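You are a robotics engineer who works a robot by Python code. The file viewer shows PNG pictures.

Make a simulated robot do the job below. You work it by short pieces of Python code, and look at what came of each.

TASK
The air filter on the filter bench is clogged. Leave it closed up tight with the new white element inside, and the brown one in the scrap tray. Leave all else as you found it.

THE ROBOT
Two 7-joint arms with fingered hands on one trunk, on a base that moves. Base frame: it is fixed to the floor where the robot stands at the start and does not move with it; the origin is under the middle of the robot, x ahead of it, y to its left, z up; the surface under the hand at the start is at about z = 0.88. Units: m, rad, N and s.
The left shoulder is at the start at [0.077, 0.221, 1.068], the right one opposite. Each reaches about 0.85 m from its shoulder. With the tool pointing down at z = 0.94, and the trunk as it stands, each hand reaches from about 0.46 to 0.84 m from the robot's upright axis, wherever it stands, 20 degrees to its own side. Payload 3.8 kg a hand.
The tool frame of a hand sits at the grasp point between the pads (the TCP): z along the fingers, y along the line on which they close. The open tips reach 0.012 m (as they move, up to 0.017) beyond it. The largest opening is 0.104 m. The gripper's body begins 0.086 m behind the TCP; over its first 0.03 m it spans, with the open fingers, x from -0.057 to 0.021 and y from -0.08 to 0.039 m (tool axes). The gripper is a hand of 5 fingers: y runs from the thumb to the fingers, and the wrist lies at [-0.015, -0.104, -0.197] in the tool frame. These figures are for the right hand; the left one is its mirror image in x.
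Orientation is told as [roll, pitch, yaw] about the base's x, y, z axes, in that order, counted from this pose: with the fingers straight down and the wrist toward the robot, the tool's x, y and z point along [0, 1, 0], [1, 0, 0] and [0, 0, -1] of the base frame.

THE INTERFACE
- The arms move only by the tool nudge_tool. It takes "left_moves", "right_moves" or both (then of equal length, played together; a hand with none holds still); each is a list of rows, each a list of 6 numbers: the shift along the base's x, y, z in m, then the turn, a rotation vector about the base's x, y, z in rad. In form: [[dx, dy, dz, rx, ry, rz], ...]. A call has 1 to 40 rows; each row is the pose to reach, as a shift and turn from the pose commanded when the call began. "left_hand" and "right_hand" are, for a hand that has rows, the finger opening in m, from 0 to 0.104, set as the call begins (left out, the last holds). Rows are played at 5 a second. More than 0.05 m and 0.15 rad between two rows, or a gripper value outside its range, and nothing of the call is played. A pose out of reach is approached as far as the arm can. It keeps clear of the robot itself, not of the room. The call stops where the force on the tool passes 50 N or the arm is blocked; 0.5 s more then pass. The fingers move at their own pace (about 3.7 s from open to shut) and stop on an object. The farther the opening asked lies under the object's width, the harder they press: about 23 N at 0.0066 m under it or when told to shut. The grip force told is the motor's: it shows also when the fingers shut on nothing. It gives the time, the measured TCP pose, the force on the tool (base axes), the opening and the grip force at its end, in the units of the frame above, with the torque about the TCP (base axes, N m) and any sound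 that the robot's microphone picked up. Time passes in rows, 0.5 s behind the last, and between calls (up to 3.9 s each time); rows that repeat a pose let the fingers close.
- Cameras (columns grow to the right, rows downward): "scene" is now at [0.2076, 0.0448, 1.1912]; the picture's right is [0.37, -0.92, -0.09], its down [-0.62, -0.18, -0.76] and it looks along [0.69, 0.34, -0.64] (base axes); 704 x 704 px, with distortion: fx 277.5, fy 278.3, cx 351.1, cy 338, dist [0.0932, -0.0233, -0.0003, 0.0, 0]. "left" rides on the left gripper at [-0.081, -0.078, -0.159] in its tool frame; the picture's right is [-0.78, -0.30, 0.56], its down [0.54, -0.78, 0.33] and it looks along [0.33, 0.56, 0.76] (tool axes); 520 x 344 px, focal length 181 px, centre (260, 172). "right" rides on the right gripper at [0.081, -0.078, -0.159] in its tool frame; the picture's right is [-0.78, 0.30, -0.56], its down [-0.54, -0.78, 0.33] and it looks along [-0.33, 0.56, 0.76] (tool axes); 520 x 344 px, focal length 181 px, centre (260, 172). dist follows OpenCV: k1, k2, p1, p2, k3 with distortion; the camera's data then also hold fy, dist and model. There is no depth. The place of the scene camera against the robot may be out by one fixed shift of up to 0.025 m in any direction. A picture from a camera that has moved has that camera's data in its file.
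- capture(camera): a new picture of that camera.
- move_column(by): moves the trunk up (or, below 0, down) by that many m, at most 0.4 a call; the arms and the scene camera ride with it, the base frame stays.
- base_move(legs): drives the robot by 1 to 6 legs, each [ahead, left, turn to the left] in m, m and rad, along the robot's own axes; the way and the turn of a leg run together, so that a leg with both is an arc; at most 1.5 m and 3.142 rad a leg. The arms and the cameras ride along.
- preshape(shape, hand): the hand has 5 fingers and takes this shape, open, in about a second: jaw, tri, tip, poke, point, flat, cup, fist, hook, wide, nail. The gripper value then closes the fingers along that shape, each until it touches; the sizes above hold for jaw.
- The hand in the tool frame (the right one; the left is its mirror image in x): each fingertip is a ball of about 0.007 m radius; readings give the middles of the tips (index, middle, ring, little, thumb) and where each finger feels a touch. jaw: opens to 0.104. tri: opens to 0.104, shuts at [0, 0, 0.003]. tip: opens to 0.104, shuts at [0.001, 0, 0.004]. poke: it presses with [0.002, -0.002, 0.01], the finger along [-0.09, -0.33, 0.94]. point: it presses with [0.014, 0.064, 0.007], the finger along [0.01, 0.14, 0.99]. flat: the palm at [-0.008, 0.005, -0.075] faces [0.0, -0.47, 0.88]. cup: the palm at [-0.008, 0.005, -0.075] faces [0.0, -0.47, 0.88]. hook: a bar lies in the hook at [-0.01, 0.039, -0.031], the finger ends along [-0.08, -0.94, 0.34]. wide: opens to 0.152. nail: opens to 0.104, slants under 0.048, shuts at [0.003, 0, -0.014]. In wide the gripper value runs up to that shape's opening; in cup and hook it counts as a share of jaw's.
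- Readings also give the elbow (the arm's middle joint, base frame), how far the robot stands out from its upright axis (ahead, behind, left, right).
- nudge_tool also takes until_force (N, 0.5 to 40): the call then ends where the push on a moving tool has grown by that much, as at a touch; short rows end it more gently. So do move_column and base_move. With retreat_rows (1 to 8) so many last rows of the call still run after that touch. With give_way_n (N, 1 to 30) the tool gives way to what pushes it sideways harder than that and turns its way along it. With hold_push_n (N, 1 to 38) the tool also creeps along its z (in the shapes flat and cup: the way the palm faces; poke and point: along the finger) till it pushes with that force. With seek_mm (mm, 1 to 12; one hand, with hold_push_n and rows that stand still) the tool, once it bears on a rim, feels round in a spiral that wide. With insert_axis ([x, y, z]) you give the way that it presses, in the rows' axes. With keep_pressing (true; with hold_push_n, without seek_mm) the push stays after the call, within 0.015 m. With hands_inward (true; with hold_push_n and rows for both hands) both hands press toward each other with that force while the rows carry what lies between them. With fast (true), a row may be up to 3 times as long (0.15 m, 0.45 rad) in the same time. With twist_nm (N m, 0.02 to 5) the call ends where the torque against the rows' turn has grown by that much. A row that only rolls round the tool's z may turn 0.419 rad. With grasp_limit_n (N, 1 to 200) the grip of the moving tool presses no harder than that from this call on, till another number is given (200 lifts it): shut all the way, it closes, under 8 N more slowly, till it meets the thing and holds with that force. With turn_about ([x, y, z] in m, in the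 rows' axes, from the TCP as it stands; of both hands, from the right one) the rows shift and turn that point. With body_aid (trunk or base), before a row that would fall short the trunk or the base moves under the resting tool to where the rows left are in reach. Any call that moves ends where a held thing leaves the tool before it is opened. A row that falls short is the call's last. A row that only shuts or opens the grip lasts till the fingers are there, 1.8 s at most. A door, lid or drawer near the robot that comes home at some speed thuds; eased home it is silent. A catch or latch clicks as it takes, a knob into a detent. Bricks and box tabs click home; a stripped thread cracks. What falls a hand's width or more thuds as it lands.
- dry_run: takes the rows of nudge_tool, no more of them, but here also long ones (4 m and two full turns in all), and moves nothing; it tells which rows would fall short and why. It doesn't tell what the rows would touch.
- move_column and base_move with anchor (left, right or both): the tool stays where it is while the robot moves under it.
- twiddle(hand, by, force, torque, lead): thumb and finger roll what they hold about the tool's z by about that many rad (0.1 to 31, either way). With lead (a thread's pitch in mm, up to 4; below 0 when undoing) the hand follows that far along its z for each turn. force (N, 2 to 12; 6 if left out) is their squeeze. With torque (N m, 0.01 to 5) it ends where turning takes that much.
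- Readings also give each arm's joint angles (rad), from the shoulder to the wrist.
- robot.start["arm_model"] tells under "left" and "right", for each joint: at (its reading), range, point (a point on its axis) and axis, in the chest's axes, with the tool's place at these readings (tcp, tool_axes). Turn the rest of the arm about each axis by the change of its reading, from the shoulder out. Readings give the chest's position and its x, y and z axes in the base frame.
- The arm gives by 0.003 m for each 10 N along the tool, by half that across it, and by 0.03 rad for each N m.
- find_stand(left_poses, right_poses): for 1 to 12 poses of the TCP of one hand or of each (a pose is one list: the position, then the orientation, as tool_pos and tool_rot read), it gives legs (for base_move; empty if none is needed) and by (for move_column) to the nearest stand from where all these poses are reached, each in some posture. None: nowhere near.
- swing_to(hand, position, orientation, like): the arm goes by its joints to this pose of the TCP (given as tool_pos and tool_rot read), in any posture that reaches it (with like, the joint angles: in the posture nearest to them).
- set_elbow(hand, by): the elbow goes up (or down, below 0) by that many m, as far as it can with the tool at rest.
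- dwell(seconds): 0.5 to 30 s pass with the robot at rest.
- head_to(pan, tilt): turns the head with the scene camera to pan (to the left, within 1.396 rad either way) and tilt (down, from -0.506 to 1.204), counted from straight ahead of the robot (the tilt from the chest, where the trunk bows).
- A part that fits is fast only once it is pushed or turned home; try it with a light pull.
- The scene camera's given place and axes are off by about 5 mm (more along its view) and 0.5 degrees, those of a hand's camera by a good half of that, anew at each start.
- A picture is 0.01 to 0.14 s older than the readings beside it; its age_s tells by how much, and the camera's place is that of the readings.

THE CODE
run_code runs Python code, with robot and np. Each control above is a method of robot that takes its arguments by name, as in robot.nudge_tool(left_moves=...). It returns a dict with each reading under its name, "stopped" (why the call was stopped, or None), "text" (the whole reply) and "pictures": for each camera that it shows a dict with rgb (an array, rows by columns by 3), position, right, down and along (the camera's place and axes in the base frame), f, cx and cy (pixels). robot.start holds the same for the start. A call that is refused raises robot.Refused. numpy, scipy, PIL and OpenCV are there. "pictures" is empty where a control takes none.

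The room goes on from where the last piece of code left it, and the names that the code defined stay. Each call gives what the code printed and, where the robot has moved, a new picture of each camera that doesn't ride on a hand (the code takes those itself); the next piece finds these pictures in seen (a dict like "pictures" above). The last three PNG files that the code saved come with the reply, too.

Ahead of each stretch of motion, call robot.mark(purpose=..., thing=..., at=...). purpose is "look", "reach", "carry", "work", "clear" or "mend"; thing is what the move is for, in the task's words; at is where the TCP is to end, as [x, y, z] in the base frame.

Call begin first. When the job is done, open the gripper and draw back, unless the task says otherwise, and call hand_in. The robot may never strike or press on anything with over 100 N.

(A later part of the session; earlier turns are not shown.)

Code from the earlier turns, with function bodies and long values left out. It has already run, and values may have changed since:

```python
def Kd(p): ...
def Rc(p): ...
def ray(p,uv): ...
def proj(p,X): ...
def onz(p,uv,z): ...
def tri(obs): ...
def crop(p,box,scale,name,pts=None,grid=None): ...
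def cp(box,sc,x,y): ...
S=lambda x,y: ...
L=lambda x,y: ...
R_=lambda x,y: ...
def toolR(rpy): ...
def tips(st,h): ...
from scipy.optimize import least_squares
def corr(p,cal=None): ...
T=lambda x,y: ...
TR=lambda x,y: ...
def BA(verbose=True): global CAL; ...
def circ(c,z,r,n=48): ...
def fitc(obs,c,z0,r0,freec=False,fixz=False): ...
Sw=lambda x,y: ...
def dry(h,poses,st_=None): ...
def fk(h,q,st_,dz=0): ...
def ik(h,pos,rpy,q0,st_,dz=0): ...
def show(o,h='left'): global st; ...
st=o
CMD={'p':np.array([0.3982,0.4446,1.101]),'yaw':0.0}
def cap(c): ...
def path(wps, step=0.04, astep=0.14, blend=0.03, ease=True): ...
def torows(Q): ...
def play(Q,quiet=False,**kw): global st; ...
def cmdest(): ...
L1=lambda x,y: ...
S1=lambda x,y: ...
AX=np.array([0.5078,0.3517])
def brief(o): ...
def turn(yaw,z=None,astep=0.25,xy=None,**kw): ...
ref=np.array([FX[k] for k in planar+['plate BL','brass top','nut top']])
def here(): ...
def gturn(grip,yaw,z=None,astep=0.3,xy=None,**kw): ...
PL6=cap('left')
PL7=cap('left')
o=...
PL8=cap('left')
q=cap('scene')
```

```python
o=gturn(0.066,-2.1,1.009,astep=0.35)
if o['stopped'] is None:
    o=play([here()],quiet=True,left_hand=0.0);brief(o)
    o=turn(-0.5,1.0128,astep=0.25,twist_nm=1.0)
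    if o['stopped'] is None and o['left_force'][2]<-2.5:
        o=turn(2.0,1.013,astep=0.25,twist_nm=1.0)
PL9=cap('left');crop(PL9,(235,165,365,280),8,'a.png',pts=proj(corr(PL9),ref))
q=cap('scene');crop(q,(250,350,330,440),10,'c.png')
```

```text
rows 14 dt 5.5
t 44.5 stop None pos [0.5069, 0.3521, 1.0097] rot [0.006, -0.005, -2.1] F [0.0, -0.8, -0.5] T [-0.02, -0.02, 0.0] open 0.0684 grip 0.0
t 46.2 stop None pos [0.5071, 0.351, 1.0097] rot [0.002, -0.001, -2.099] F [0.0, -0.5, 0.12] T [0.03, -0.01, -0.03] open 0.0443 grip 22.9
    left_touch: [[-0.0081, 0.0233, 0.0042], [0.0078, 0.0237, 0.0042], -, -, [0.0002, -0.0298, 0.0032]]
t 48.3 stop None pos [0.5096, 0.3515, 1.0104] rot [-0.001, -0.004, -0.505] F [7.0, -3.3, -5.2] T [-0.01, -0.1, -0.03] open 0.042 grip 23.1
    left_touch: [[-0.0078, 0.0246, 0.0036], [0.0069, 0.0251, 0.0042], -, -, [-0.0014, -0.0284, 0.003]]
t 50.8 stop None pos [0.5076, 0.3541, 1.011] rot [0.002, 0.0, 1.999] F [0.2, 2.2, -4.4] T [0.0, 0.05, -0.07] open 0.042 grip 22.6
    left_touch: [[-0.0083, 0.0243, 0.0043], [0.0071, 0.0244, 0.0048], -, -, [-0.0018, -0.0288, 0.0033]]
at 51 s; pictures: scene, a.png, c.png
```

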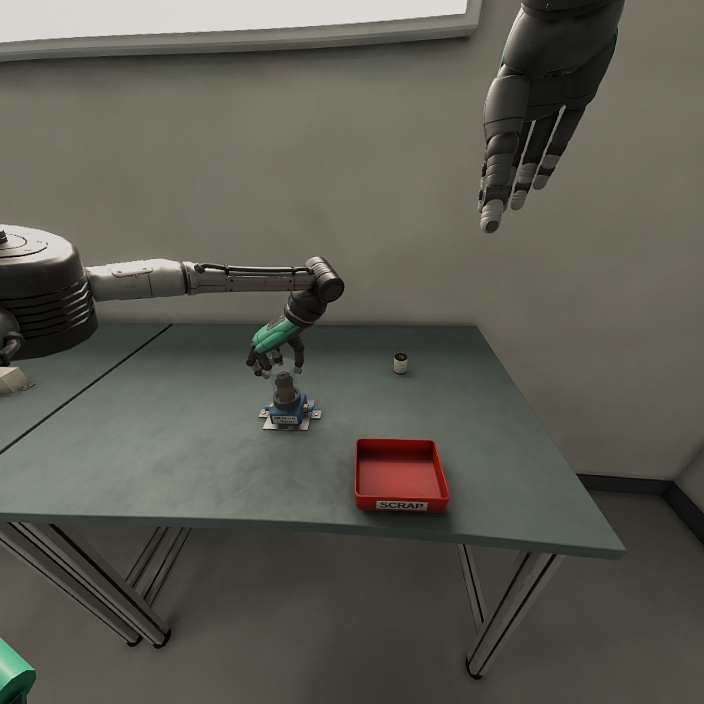

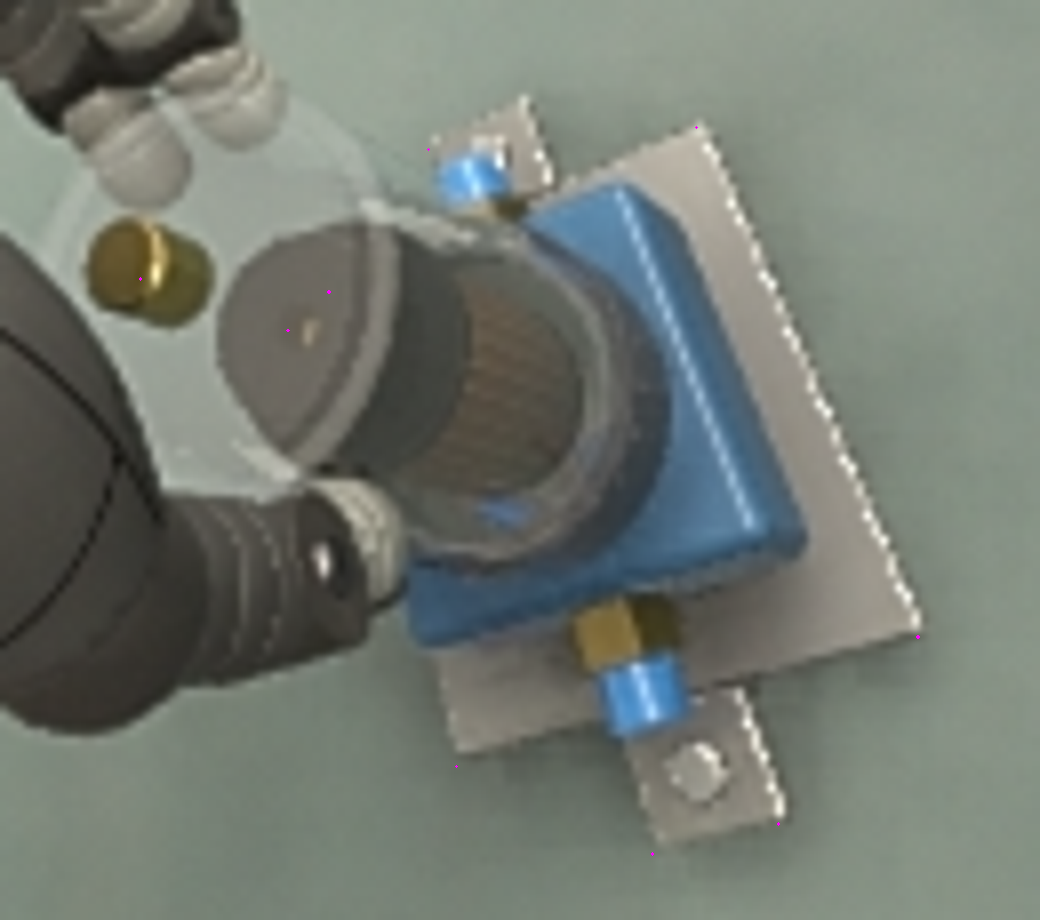

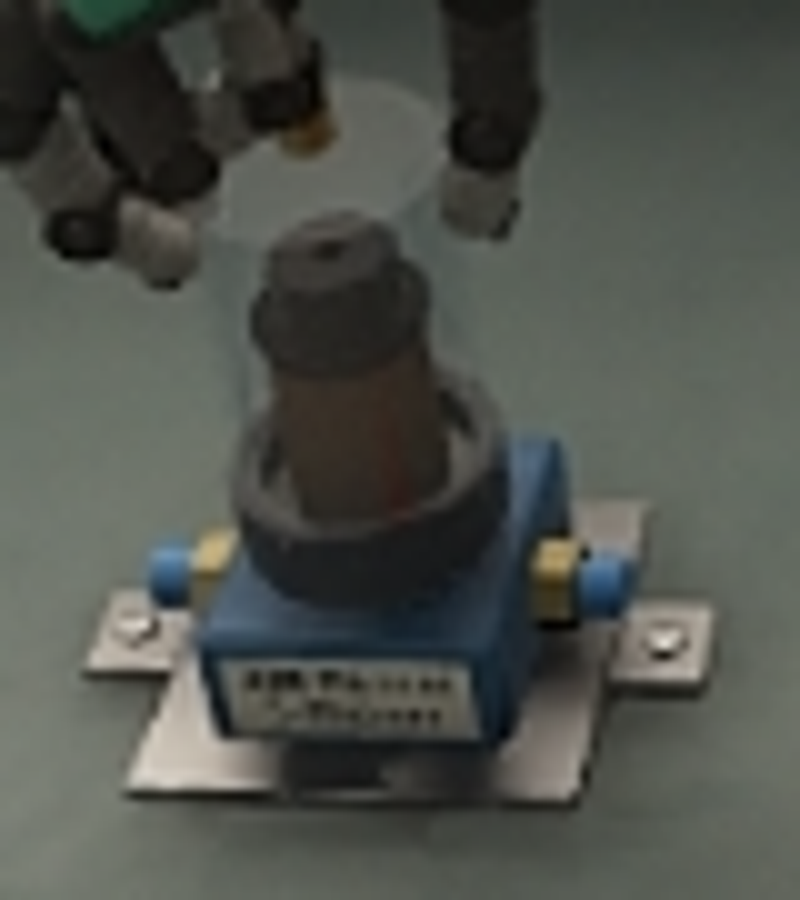

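```python
AC=np.array([0.5085,0.3517])
o=gturn(0.066,-2.1,1.0102,astep=0.35,xy=AC)
if o['stopped'] is None:
    o=play([here()],quiet=True,left_hand=0.0);brief(o)
    PLg=cap('left');STg=st
    o=turn(-0.5,1.014,astep=0.25,twist_nm=1.0)
    PLm=cap('left');STm=st
    if o['stopped'] is None and o['left_force'][2]<-2.5:
        o=turn(1.0,1.0145,astep=0.25,twist_nm=1.0)
        if o['stopped'] is None and o['left_force'][2]<-2.5:
            o=turn(2.0,1.0145,astep=0.25,twist_nm=1.0)
PL10=cap('left');crop(PL10,(235,165,365,280),8,'a.png',pts=proj(corr(PL10),ref))
q=cap('scene');crop(q,(250,350,330,440),10,'c.png')
```

```text
rows 14 dt 5.1
t 55.9 stop None pos [0.5089, 0.3526, 1.0114] rot [-0.003, -0.001, -2.097] F [-0.4, -0.8, -0.2] T [-0.01, 0.0, -0.01] open 0.0669 grip 0.0
t 57.6 stop None pos [0.509, 0.3523, 1.011] rot [-0.001, -0.001, -2.097] F [-0.54, -0.23, 0.0] T [0.04, -0.03, 0.04] open 0.043 grip 22.8
    left_touch: [[-0.0073, 0.0238, 0.0038], [0.0079, 0.024, 0.0043], -, -, [0.0003, -0.0284, 0.0035]]
t 59.6 stop None pos [0.5083, 0.3509, 1.0111] rot [-0.007, 0.002, -0.505] F [1.8, -2.5, -4.9] T [-0.03, 0.02, -0.03] open 0.041 grip 22.6
    left_touch: [[-0.0088, 0.0244, 0.004], [0.0081, 0.0254, 0.0038], -, -, [0.001, -0.029, 0.0024]]
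t 61.5 stop None pos [0.5079, 0.3507, 1.0156] rot [-0.003, -0.004, 0.999] F [-0.3, -0.2, -0.6] T [0.04, -0.05, 0.04] open 0.0417 grip 23.2
    left_touch: [[-0.0072, 0.0242, 0.0041], [0.0086, 0.0252, 0.0036], -, -, [0.0011, -0.0286, 0.0021]]
at 61 s; pictures: scene, a.png, c.png
```

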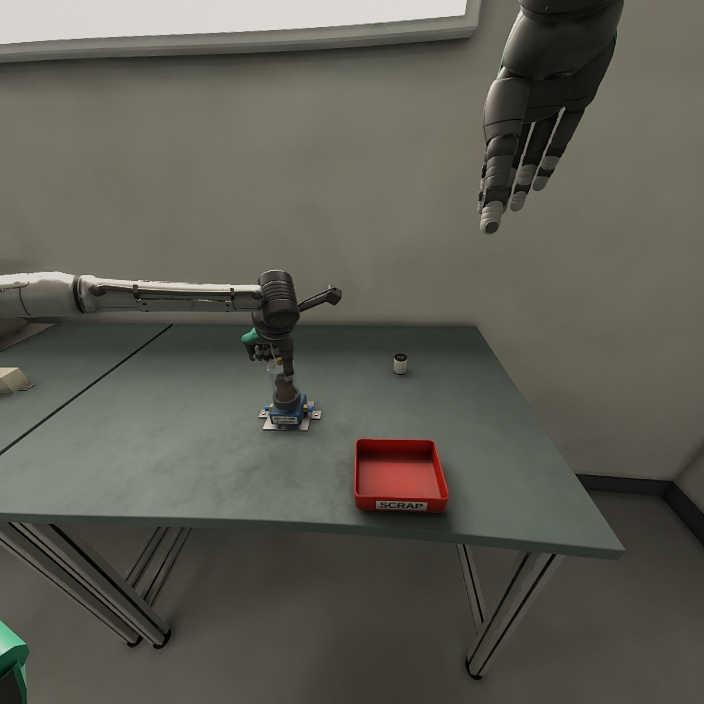

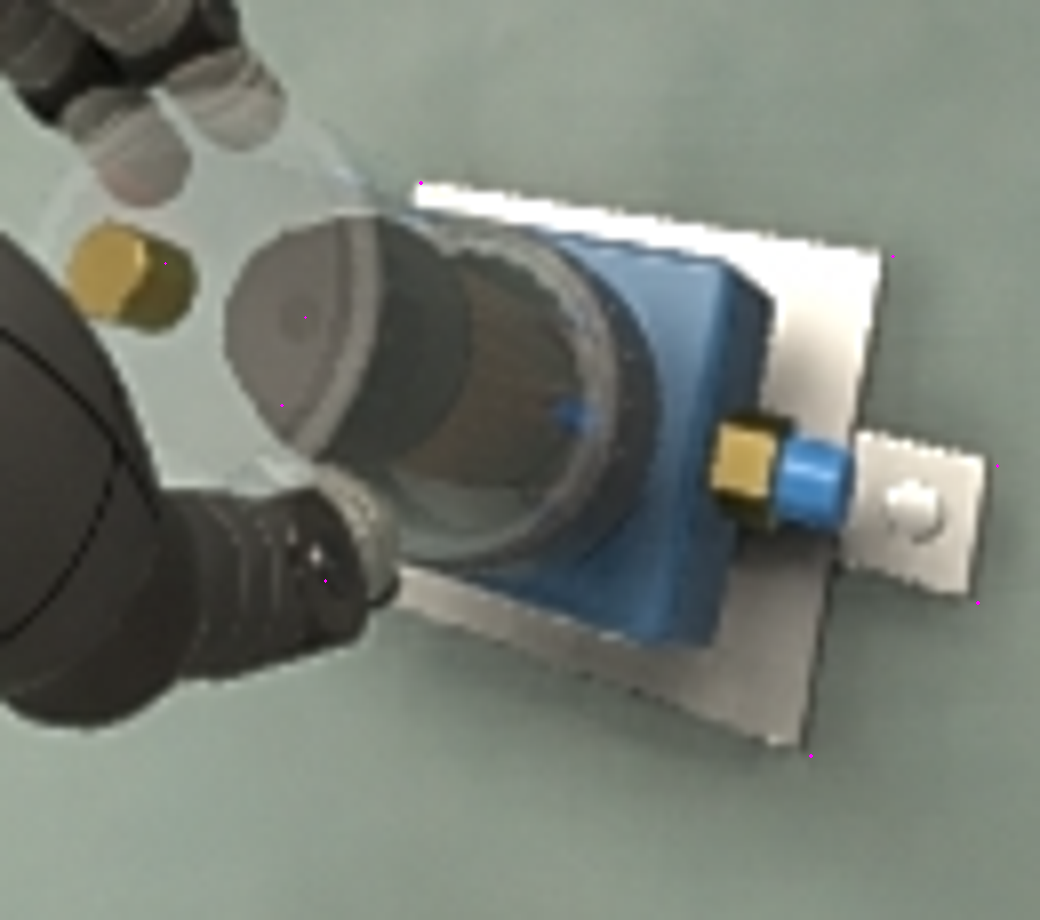

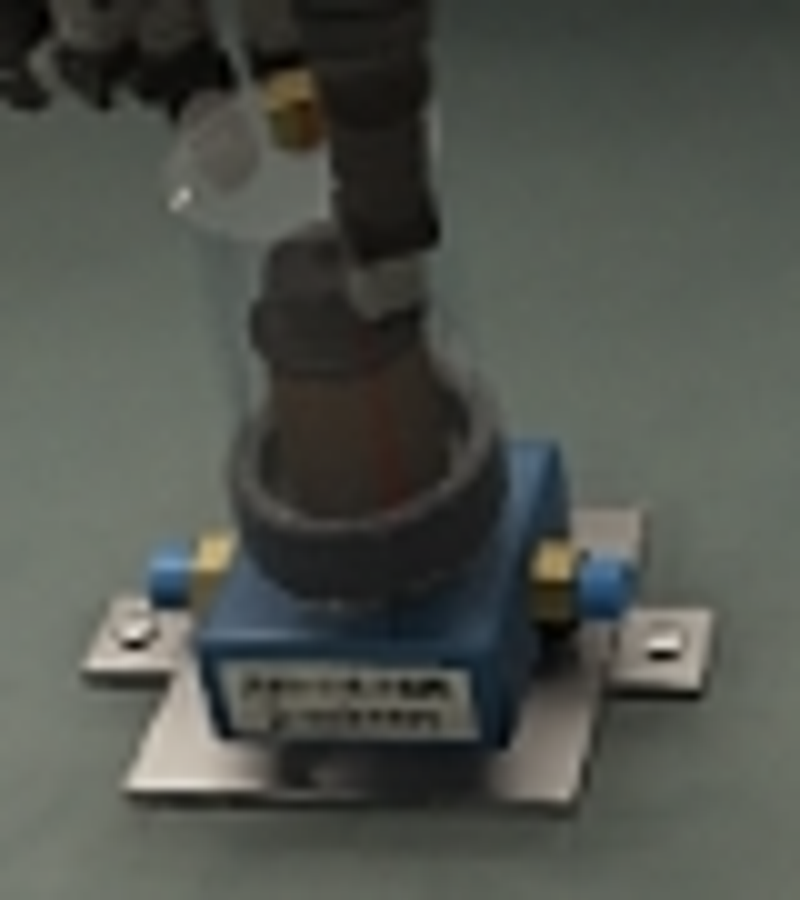

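```python
PB=np.array([0.475,0.515])
print(dry('left',[[*AC,1.03,1.0],[*AC,1.11,0.6],[0.49,0.44,1.11,0.5],[*PB,1.05,0.4],[*PB,0.965,0.4]])['text'].split('\n')[0])
robot.mark(purpose='carry',thing='air filter bowl',at=[*PB,0.968])
o=play(path([[*AC,1.028,1.0]],step=0.005),quiet=True,until_force=6);brief(o)
if o['stopped'] is None:
    Q=path([[*AC,1.118,0.7],[*(AC+(PB-AC)*0.5),1.11,0.5],[*PB,1.03,0.4],[*PB,0.98,0.4]],step=0.02,blend=0.022)
    d=robot.dry_run(left_moves=torows(Q))['text'];print(len(Q),d)
    if d.startswith('every'):
        o=play(Q,quiet=True);brief(o)
PL11=cap('left');crop(PL11,(200,60,520,300),4,'a.png')
PS2=cap('scene');crop(PS2,(170,340,330,450),7,'c.png')
```

```text
every row is in reach
t 62.6 stop None pos [0.5082, 0.3522, 1.0293] rot [0.0, -0.001, 0.996] F [-1.0, 0.1, -0.3] T [0.02, 0.03, 0.02] open 0.0417 grip 23.3
    left_touch: [[-0.0081, 0.0236, 0.0043], [0.0082, 0.0248, 0.0042], -, -, [0.0011, -0.0296, 0.0036]]
18 every row is in reach
left fingertips at the last pose, as now bent (base frame): [[0.504, 0.518, 0.976], [0.498, 0.535, 0.976], [0.461, 0.537, 1.046], [0.455, 0.547, 1.05], [0.445, 0.502, 0.977]]
t 66.7 stop None pos [0.4733, 0.5157, 0.9792] rot [0.0, -0.003, 0.401] F [-0.1, 0.0, -0.8] T [0.0, 0.0, -0.01] open 0.0411 grip 22.9
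    left_touch: [[-0.0083, 0.0238, 0.0042], [0.0062, 0.0247, 0.0041], -, -, [0.0012, -0.029, 0.0029]]
at 67 s; pictures: scene, a.png, c.png
```

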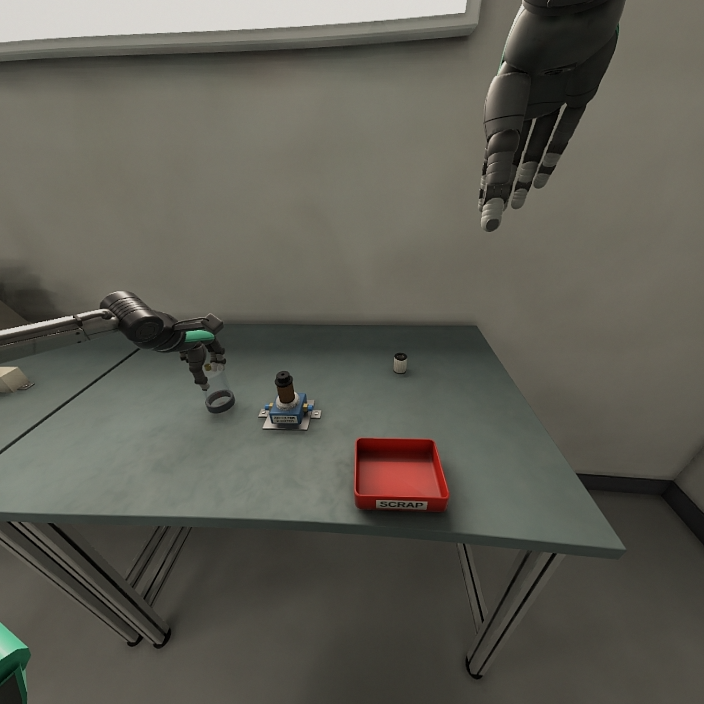

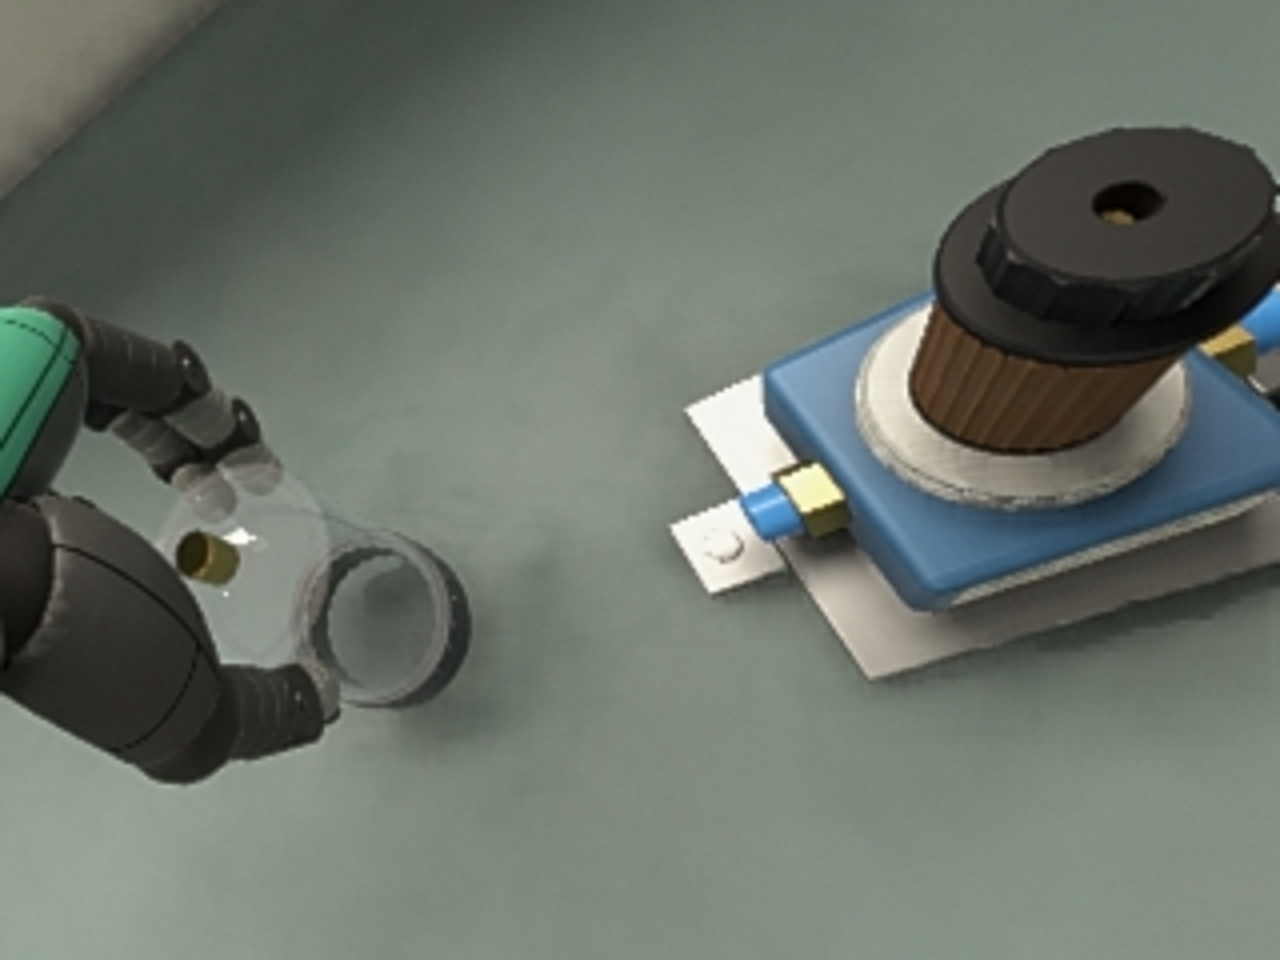

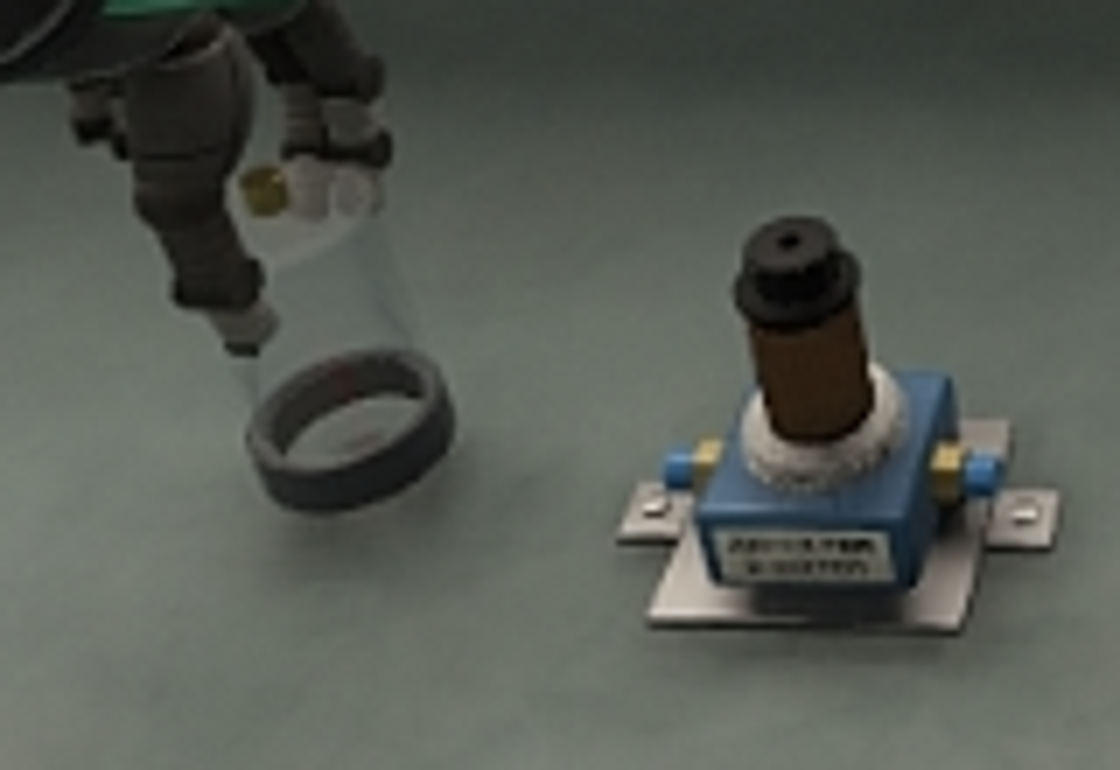

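```python
def resync():
    p_,y_=cmdest();print('cmd est',np.round(p_,4),round(y_,3),'was',CMD)
    CMD['p']=p_
    dy=(y_-CMD['yaw']+np.pi)%(2*np.pi)-np.pi
    if abs(dy)>0.015: CMD['yaw']=float(y_)
o=play(path([[*PB,0.962,0.4]],step=0.002,ease=False),quiet=True,until_force=2.5);brief(o)
resync()
L11=lambda x,y:cp((200,60),4,x,y)
print('nut top',fitc([(PL11,[L11(*q) for q in [(998,215),(1040,157),(1120,128),(1200,131),(1272,200),(1230,252),(1130,281),(1050,273)]])],AX,1.0007,0.014,freec=True,fixz=True))
c_=fitc([(PL11,[L11(*q) for q in [(1092,207),(1110,185),(1140,180),(1165,197),(1145,220),(1115,225)]])],AX,1.0007,0.003,freec=True,fixz=True);print('hole',c_)
cc=c_[0][2:]
print('flange top',fitc([(PL11,[L11(*q) for q in [(941,262),(975,205),(960,315),(1020,347),(1100,353),(1200,325),(1260,275)]])],cc,0.986,0.0186))
print('flange bot',fitc([(PL11,[L11(*q) for q in [(933,275),(955,323),(1020,358),(1100,363),(1180,343)]])],cc,0.983,0.0186))
print('elem bot',fitc([(PL11,[L11(*q) for q in [(909,385),(935,428),(1020,453),(1100,433),(1130,408)]])],cc,0.933,0.017))
print('boss top',fitc([(PL11,[L11(*q) for q in [(862,390),(890,333),(900,460),(1000,495),(1120,466),(1188,385)]])],cc,0.933,0.025))
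```

```text
t 69.1 stop stopped in row 9 (left hand): the force on the tool changed by as much as was asked; the commanded pose now lies on the row's line, as far along as the tool got pos [0.4754, 0.5158, 0.9667] rot [0.0, -0.003, 0.4] F [-0.2, -0.2, -0.4] T [0.0, 0.0, 0.02] open 0.0411 grip 22.7
    left_touch: [[-0.0083, 0.0233, 0.0037], [0.0063, 0.0249, 0.004], -, -, [0.0002, -0.0284, 0.0031]]
    stopped in row 9 (left hand): the force on the tool changed by as much as was asked; the commanded pose now lies on the row's line, as far along as the tool got
cmd est [0.4748 0.5152 0.9657] 0.397 was {'p': array([0.475, 0.515, 0.962]), 'yaw': 0.4}
nut top (array([1.0007, 0.0131, 0.5078, 0.3533]), array([ 0. , -0.2,  0.1, -0.1,  0.1, -0.1, -0.3,  0.3]))
hole (array([1.0007, 0.0036, 0.5078, 0.353 ]), array([-0.3,  0.1,  0.3, -0.2, -0. ,  0.4]))
flange top (array([0.9854, 0.0175]), array([ 1. ,  1.4,  1. ,  0.4, -0.6, -1.7, -0.9]))
flange bot (array([0.9837, 0.0183]), array([ 0.8,  0.7,  0.5, -0.5, -1.7]))
elem bot (array([0.9369, 0.017 ]), array([-0. ,  0.2, -0.1, -0.3,  0.2]))
boss top (array([0.9321, 0.0245]), array([ 0.4,  0.1,  0.9,  0.5, -2.1,  0.4]))
at 69 s; pictures: scene
```

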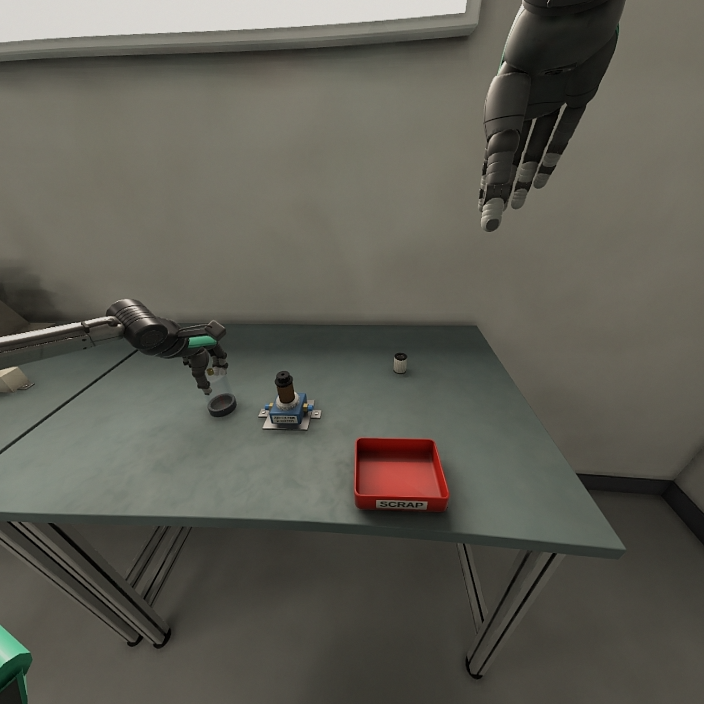

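```python
BOWLSET=here();PLb=cap('left')
robot.mark(purpose='clear',thing='air filter bowl',at=[*PB,1.03])
o=play([here()],quiet=True,left_hand=0.074);brief(o)
PLb2=cap('left')
robot.mark(purpose='reach',thing='nut that holds the element',at=[*AC,0.998])
Q=path([[*PB,1.045,0.3],[*AC,1.045,-0.6],[*AC,1.022,-0.6]],step=0.03,blend=0.025)
o=play(Q,quiet=True);brief(o)
o=robot.preshape(shape='tip',hand='left');show(o)
resync()
PL12=cap('left');crop(PL12,(220,140,380,290),7,'a.png',pts=proj(corr(PL12),np.vstack([ref,tips(st,'left')])))
crop(PLb2,(220,140,380,290),7,'b.png')
```

```text
t 70.8 stop None pos [0.4747, 0.5156, 0.9663] rot [-0.001, -0.003, 0.4] F [0.12, 0.16, 0.06] T [-0.01, 0.03, -0.03] open 0.0753 grip 0.0
t 73.5 stop None pos [0.5094, 0.3513, 1.0232] rot [-0.003, -0.002, -0.602] F [-0.3, 0.2, 0.6] T [0.0, -0.04, 0.01] open 0.0753 grip 0.0
t 74.4 stopped: None
   left_tool_pos: [0.509, 0.3512, 1.0235]
   left_tool_rot: [-0.001, -0.003, -0.6]
   left_force: [0.8, -0.5, -0.1]
   left_ft_torque: [0.0, -0.02, 0.01]
   left_opening: 0.0991
   left_grasp_force: 0.1
   left_shape: tip
   left_fingertips: [[0.0002, 0.0582, 0.0014], [0.0092, -0.0041, -0.0454], [0.0259, -0.0076, -0.055], [0.0364, -0.0086, -0.0626], [0.0002, -0.0599, 0.0019]]
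   left_joint angles: [1.948, 1.372, -1.962, 1.717, 1.834, -0.864, -0.354]
   left_elbow: [0.1153, 0.5024, 1.2488]
cmd est [0.5085 0.3516 1.022 ] -0.604 was {'p': array([0.5085, 0.3517, 1.022 ]), 'yaw': -0.6}
at 74 s; pictures: scene, a.png, b.png
```

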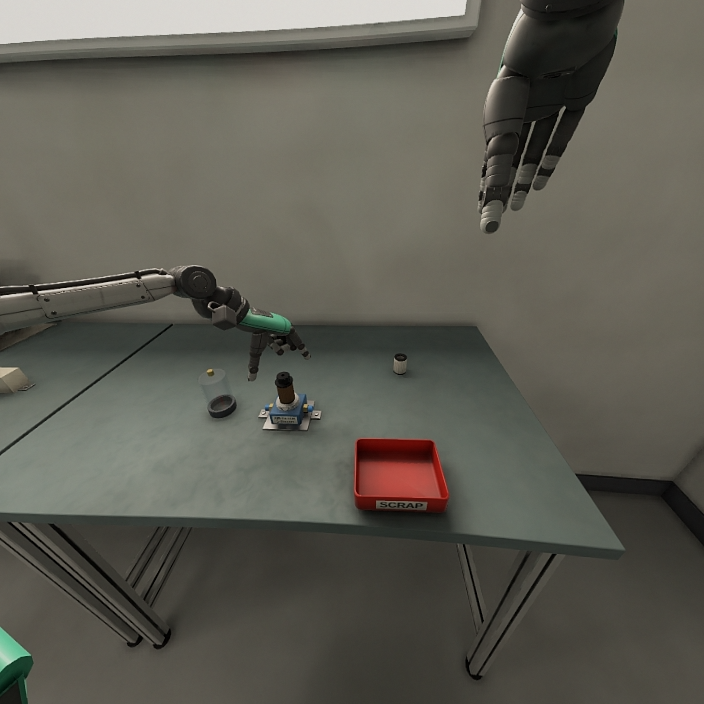

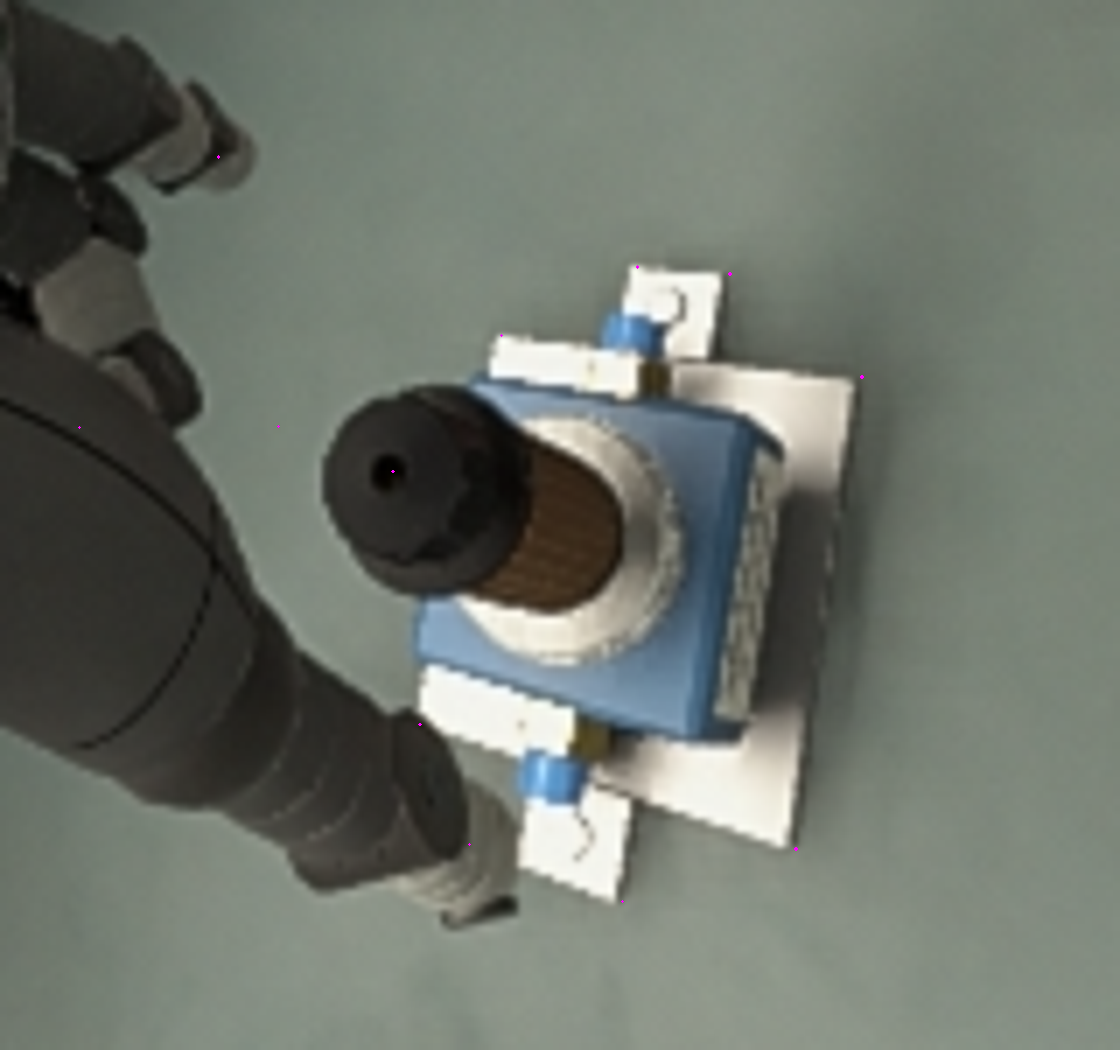

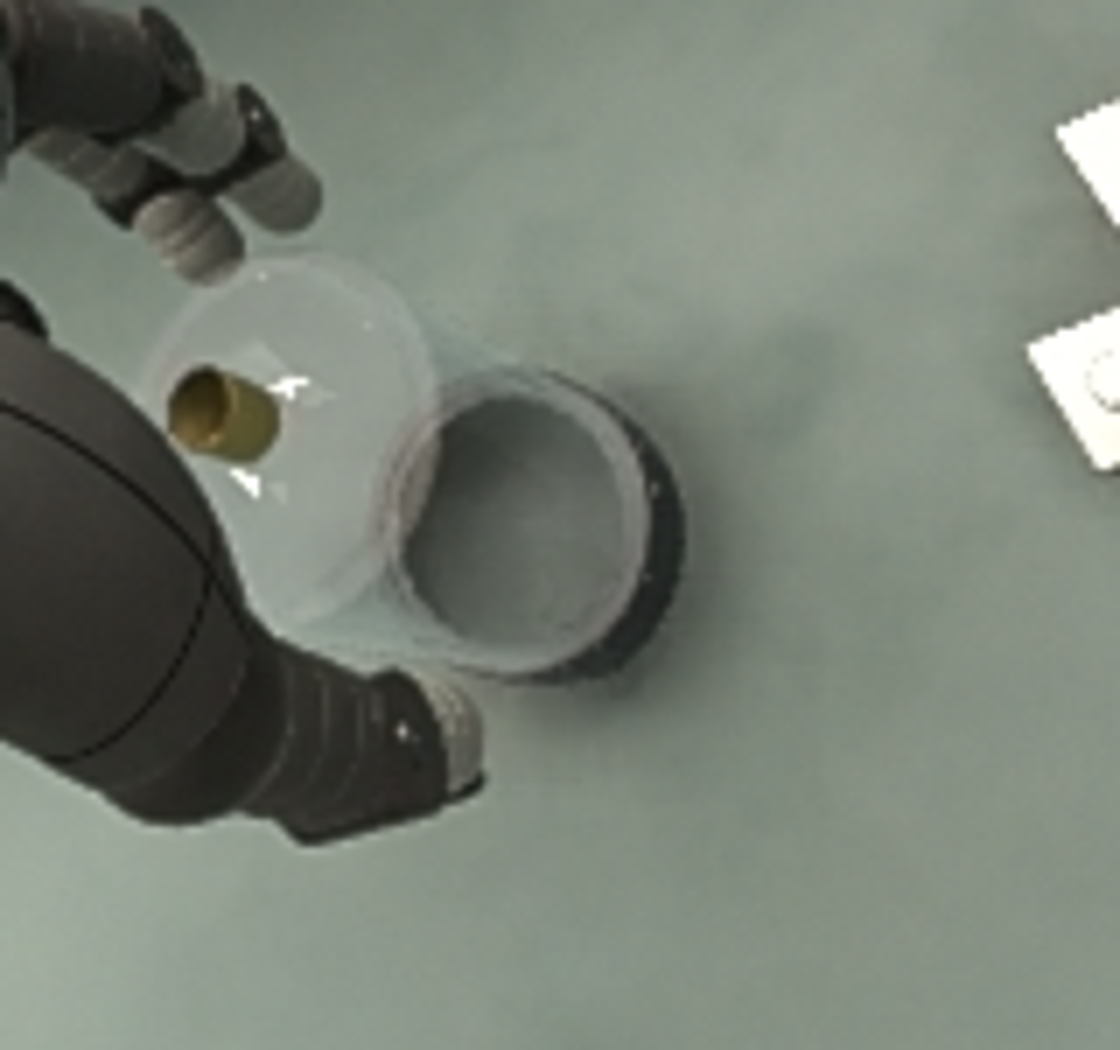

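```python
Pc=corr(PL12);Rt=toolR(st['left_tool_rot']);pt=np.array(st['left_tool_pos'])
CT=dict(Pc);CT['position']=Rt.T@(Pc['position']-pt)
for k in ('right','down','along'): CT[k]=Rt.T@Pc[k]
print({k:np.round(CT[k],4) for k in ('position','right','down','along')})
print('nut now',onz(CT,cp((220,140),7,387,472),1.0230-1.0007), onz(Pc,cp((220,140),7,387,472),1.0007))
def cfit(P):
    P=np.array(P)[:,:2];o=least_squares(lambda c:np.linalg.norm(P-c,axis=1)-0.0272,[0,0]);return np.round(o.x,4)
for uv,z,T_ in [((273,318),1.0065,[[-0.008, 0.0249], [0.0083, 0.0246],[0.0004, -0.0279]]),((278,314),1.008,[[-0.008, 0.0255], [0.0066, 0.0264], [-0.0008, -0.028]]),((281,318),1.0084,[[-0.0093, 0.0258], [0.0065, 0.0266], [-0.0008, -0.0275]]),((284,316),1.0098,[[-0.0091, 0.0259], [0.0069, 0.0264],[-0.0015, -0.0283]])]:
    print(np.round(onz(CT,cp((235,165),8,*uv),z-1.0007),4),cfit(T_))
```

```text
{'position': array([-0.078 , -0.0805, -0.1628]), 'right': array([-0.7778, -0.2996,  0.5525]), 'down': array([ 0.5331, -0.7801,  0.3275]), 'along': array([0.3329, 0.5493, 0.7665])}
nut now [ 0.00073797 -0.00126765  0.0223    ] [0.50870838 0.35252175 1.0007    ]
[-0.0006 -0.002   0.0058] [-0.0004 -0.001 ]
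[-0.0008 -0.0012  0.0073] [ 0.0006 -0.0004]
[-0.0009 -0.0018  0.0077] [-0.0002  0.    ]
[-0.0008 -0.0011  0.0091] [-0.0005 -0.0003]
at 74 s; pictures: none, as the robot has not moved
```

```python
AN=np.array([0.5090,0.3525])
o=play(path([[*AN,0.9975,-0.6]],step=0.003),left_hand=0.038)
PL13=cap('left');crop(PL13,(220,140,380,290),7,'a.png',pts=proj(corr(PL13),np.vstack([ref,tips(st,'left')])))
q=cap('scene');crop(q,(250,350,330,440),10,'c.png')
```

```text
t 76.6 stopped: None
   left_tool_pos: [0.5085, 0.353, 0.9993]
   left_tool_rot: [-0.001, -0.003, -0.6]
   left_force: [-0.6, 0.2, 0.1]
   left_ft_torque: [0.02, -0.03, -0.03]
   left_opening: 0.0397
   left_grasp_force: 0.1
   left_shape: tip
   left_fingertips: [[-0.0014, 0.0257, 0.0043], [0.0087, -0.0037, -0.0479], [0.0259, -0.0076, -0.055], [0.0364, -0.0086, -0.0626], [0.0003, -0.0272, 0.0036]]
   left_joint angles: [1.895, 1.365, -1.974, 1.707, 1.834, -0.805, -0.379]
   left_elbow: [0.1109, 0.4995, 1.2428]
   left joints allow a turn about the tool's z of: [2.443, -3.316]
at 77 s; pictures: scene, a.png, c.png
```

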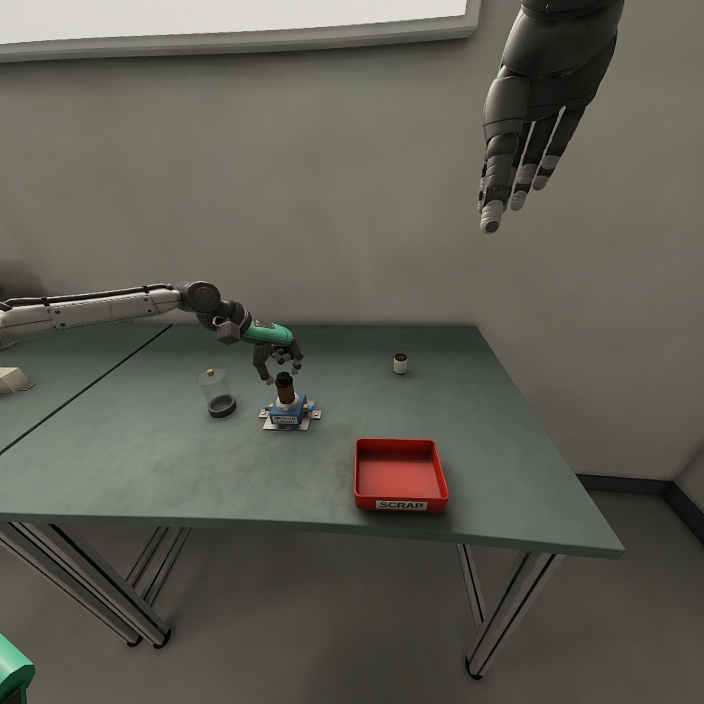

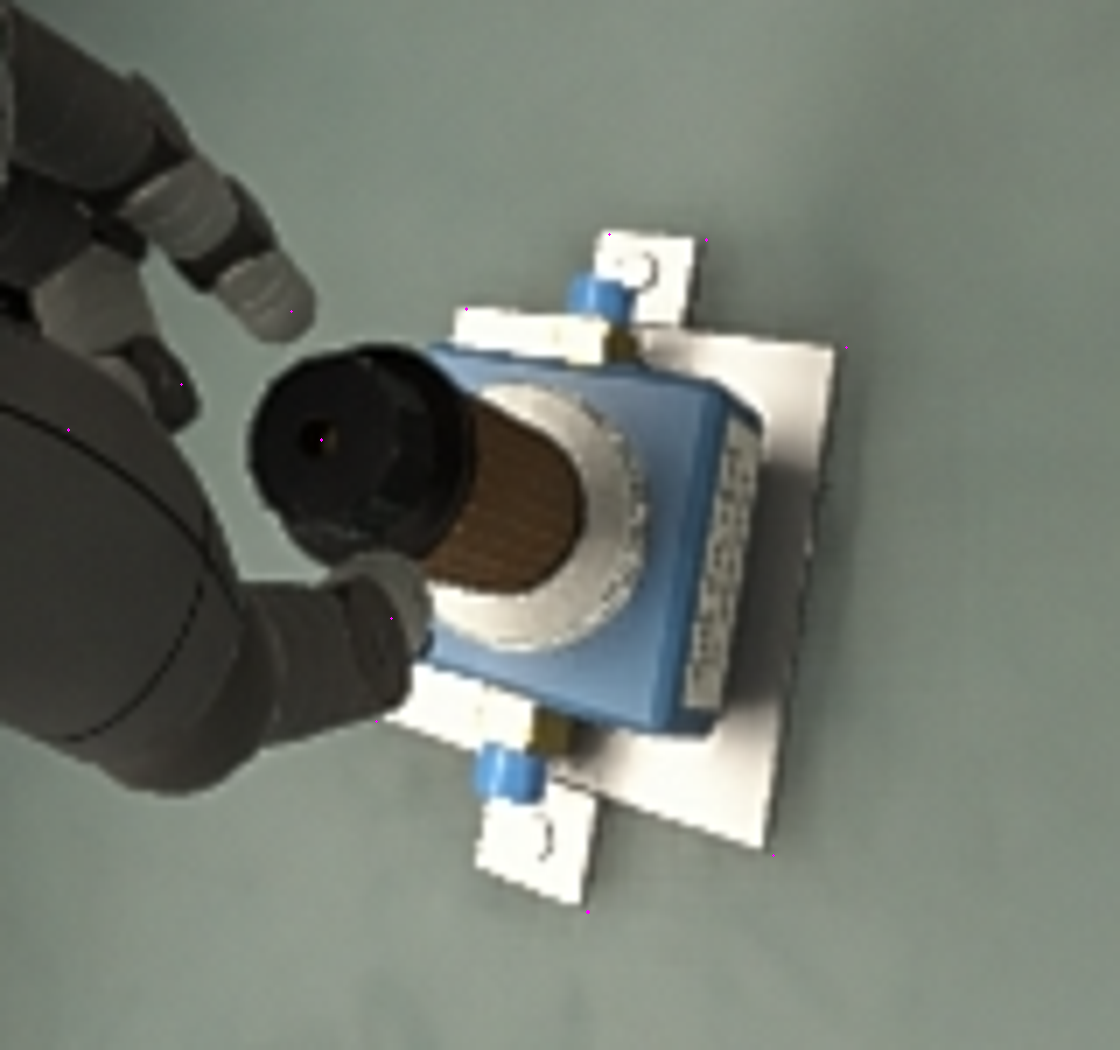

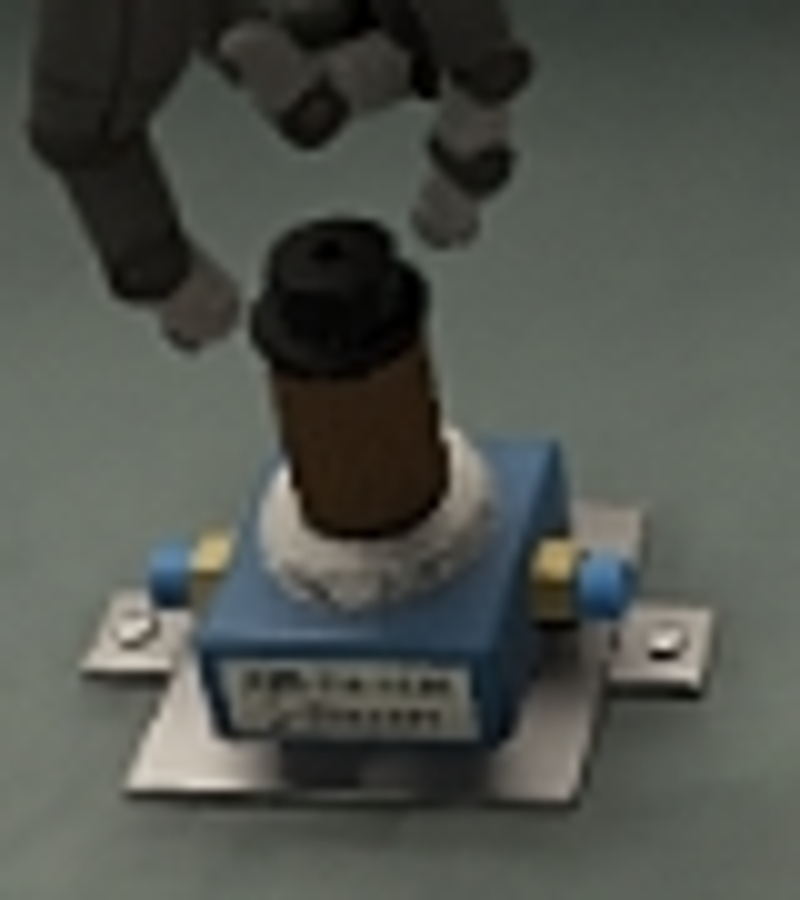

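```python
robot.mark(purpose='work',thing='nut that holds the element',at=[*AN,1.0])
o=robot.twiddle(hand='left',by=-9.0,force=10,lead=-1.0);show(o)
def gam(p,g=0.55):
    q=dict(p);q['rgb']=(255*(p['rgb']/255.)**g).astype(np.uint8);return q
PL14=cap('left');crop(gam(PL14),(220,140,380,290),7,'a.png',pts=proj(corr(PL14),np.vstack([ref,tips(st,'left')])))
q=cap('scene');crop(gam(q),(250,350,330,440),10,'c.png')
```

```text
t 112.8 stopped: None
   left_tool_pos: [0.5093, 0.3531, 1.0]
   left_tool_rot: [0.003, 0.001, 2.123]
   left_force: [-0.5, 0.5, 0.7]
   left_mean force: [0.05, 0.02, -0.32]
   left_ft_torque: [-0.01, 0.0, 0.0]
   left_opening: 0.0329
   left_grasp_force: 0.0
   left_shape: tip
   left_fingertips: [[-0.0002, 0.0233, 0.0034], [0.0088, -0.0041, -0.0486], [0.0245, -0.0067, -0.0584], [0.036, -0.0075, -0.0639], [-0.0002, -0.0233, 0.003]]
   left_joint angles: [1.689, 0.761, -1.766, 1.323, 1.349, -2.005, 2.63]
   left_elbow: [0.258, 0.3986, 1.2424]
   fingers rolled: -9.006
   strokes: 4
at 113 s; pictures: scene, a.png, c.png
```

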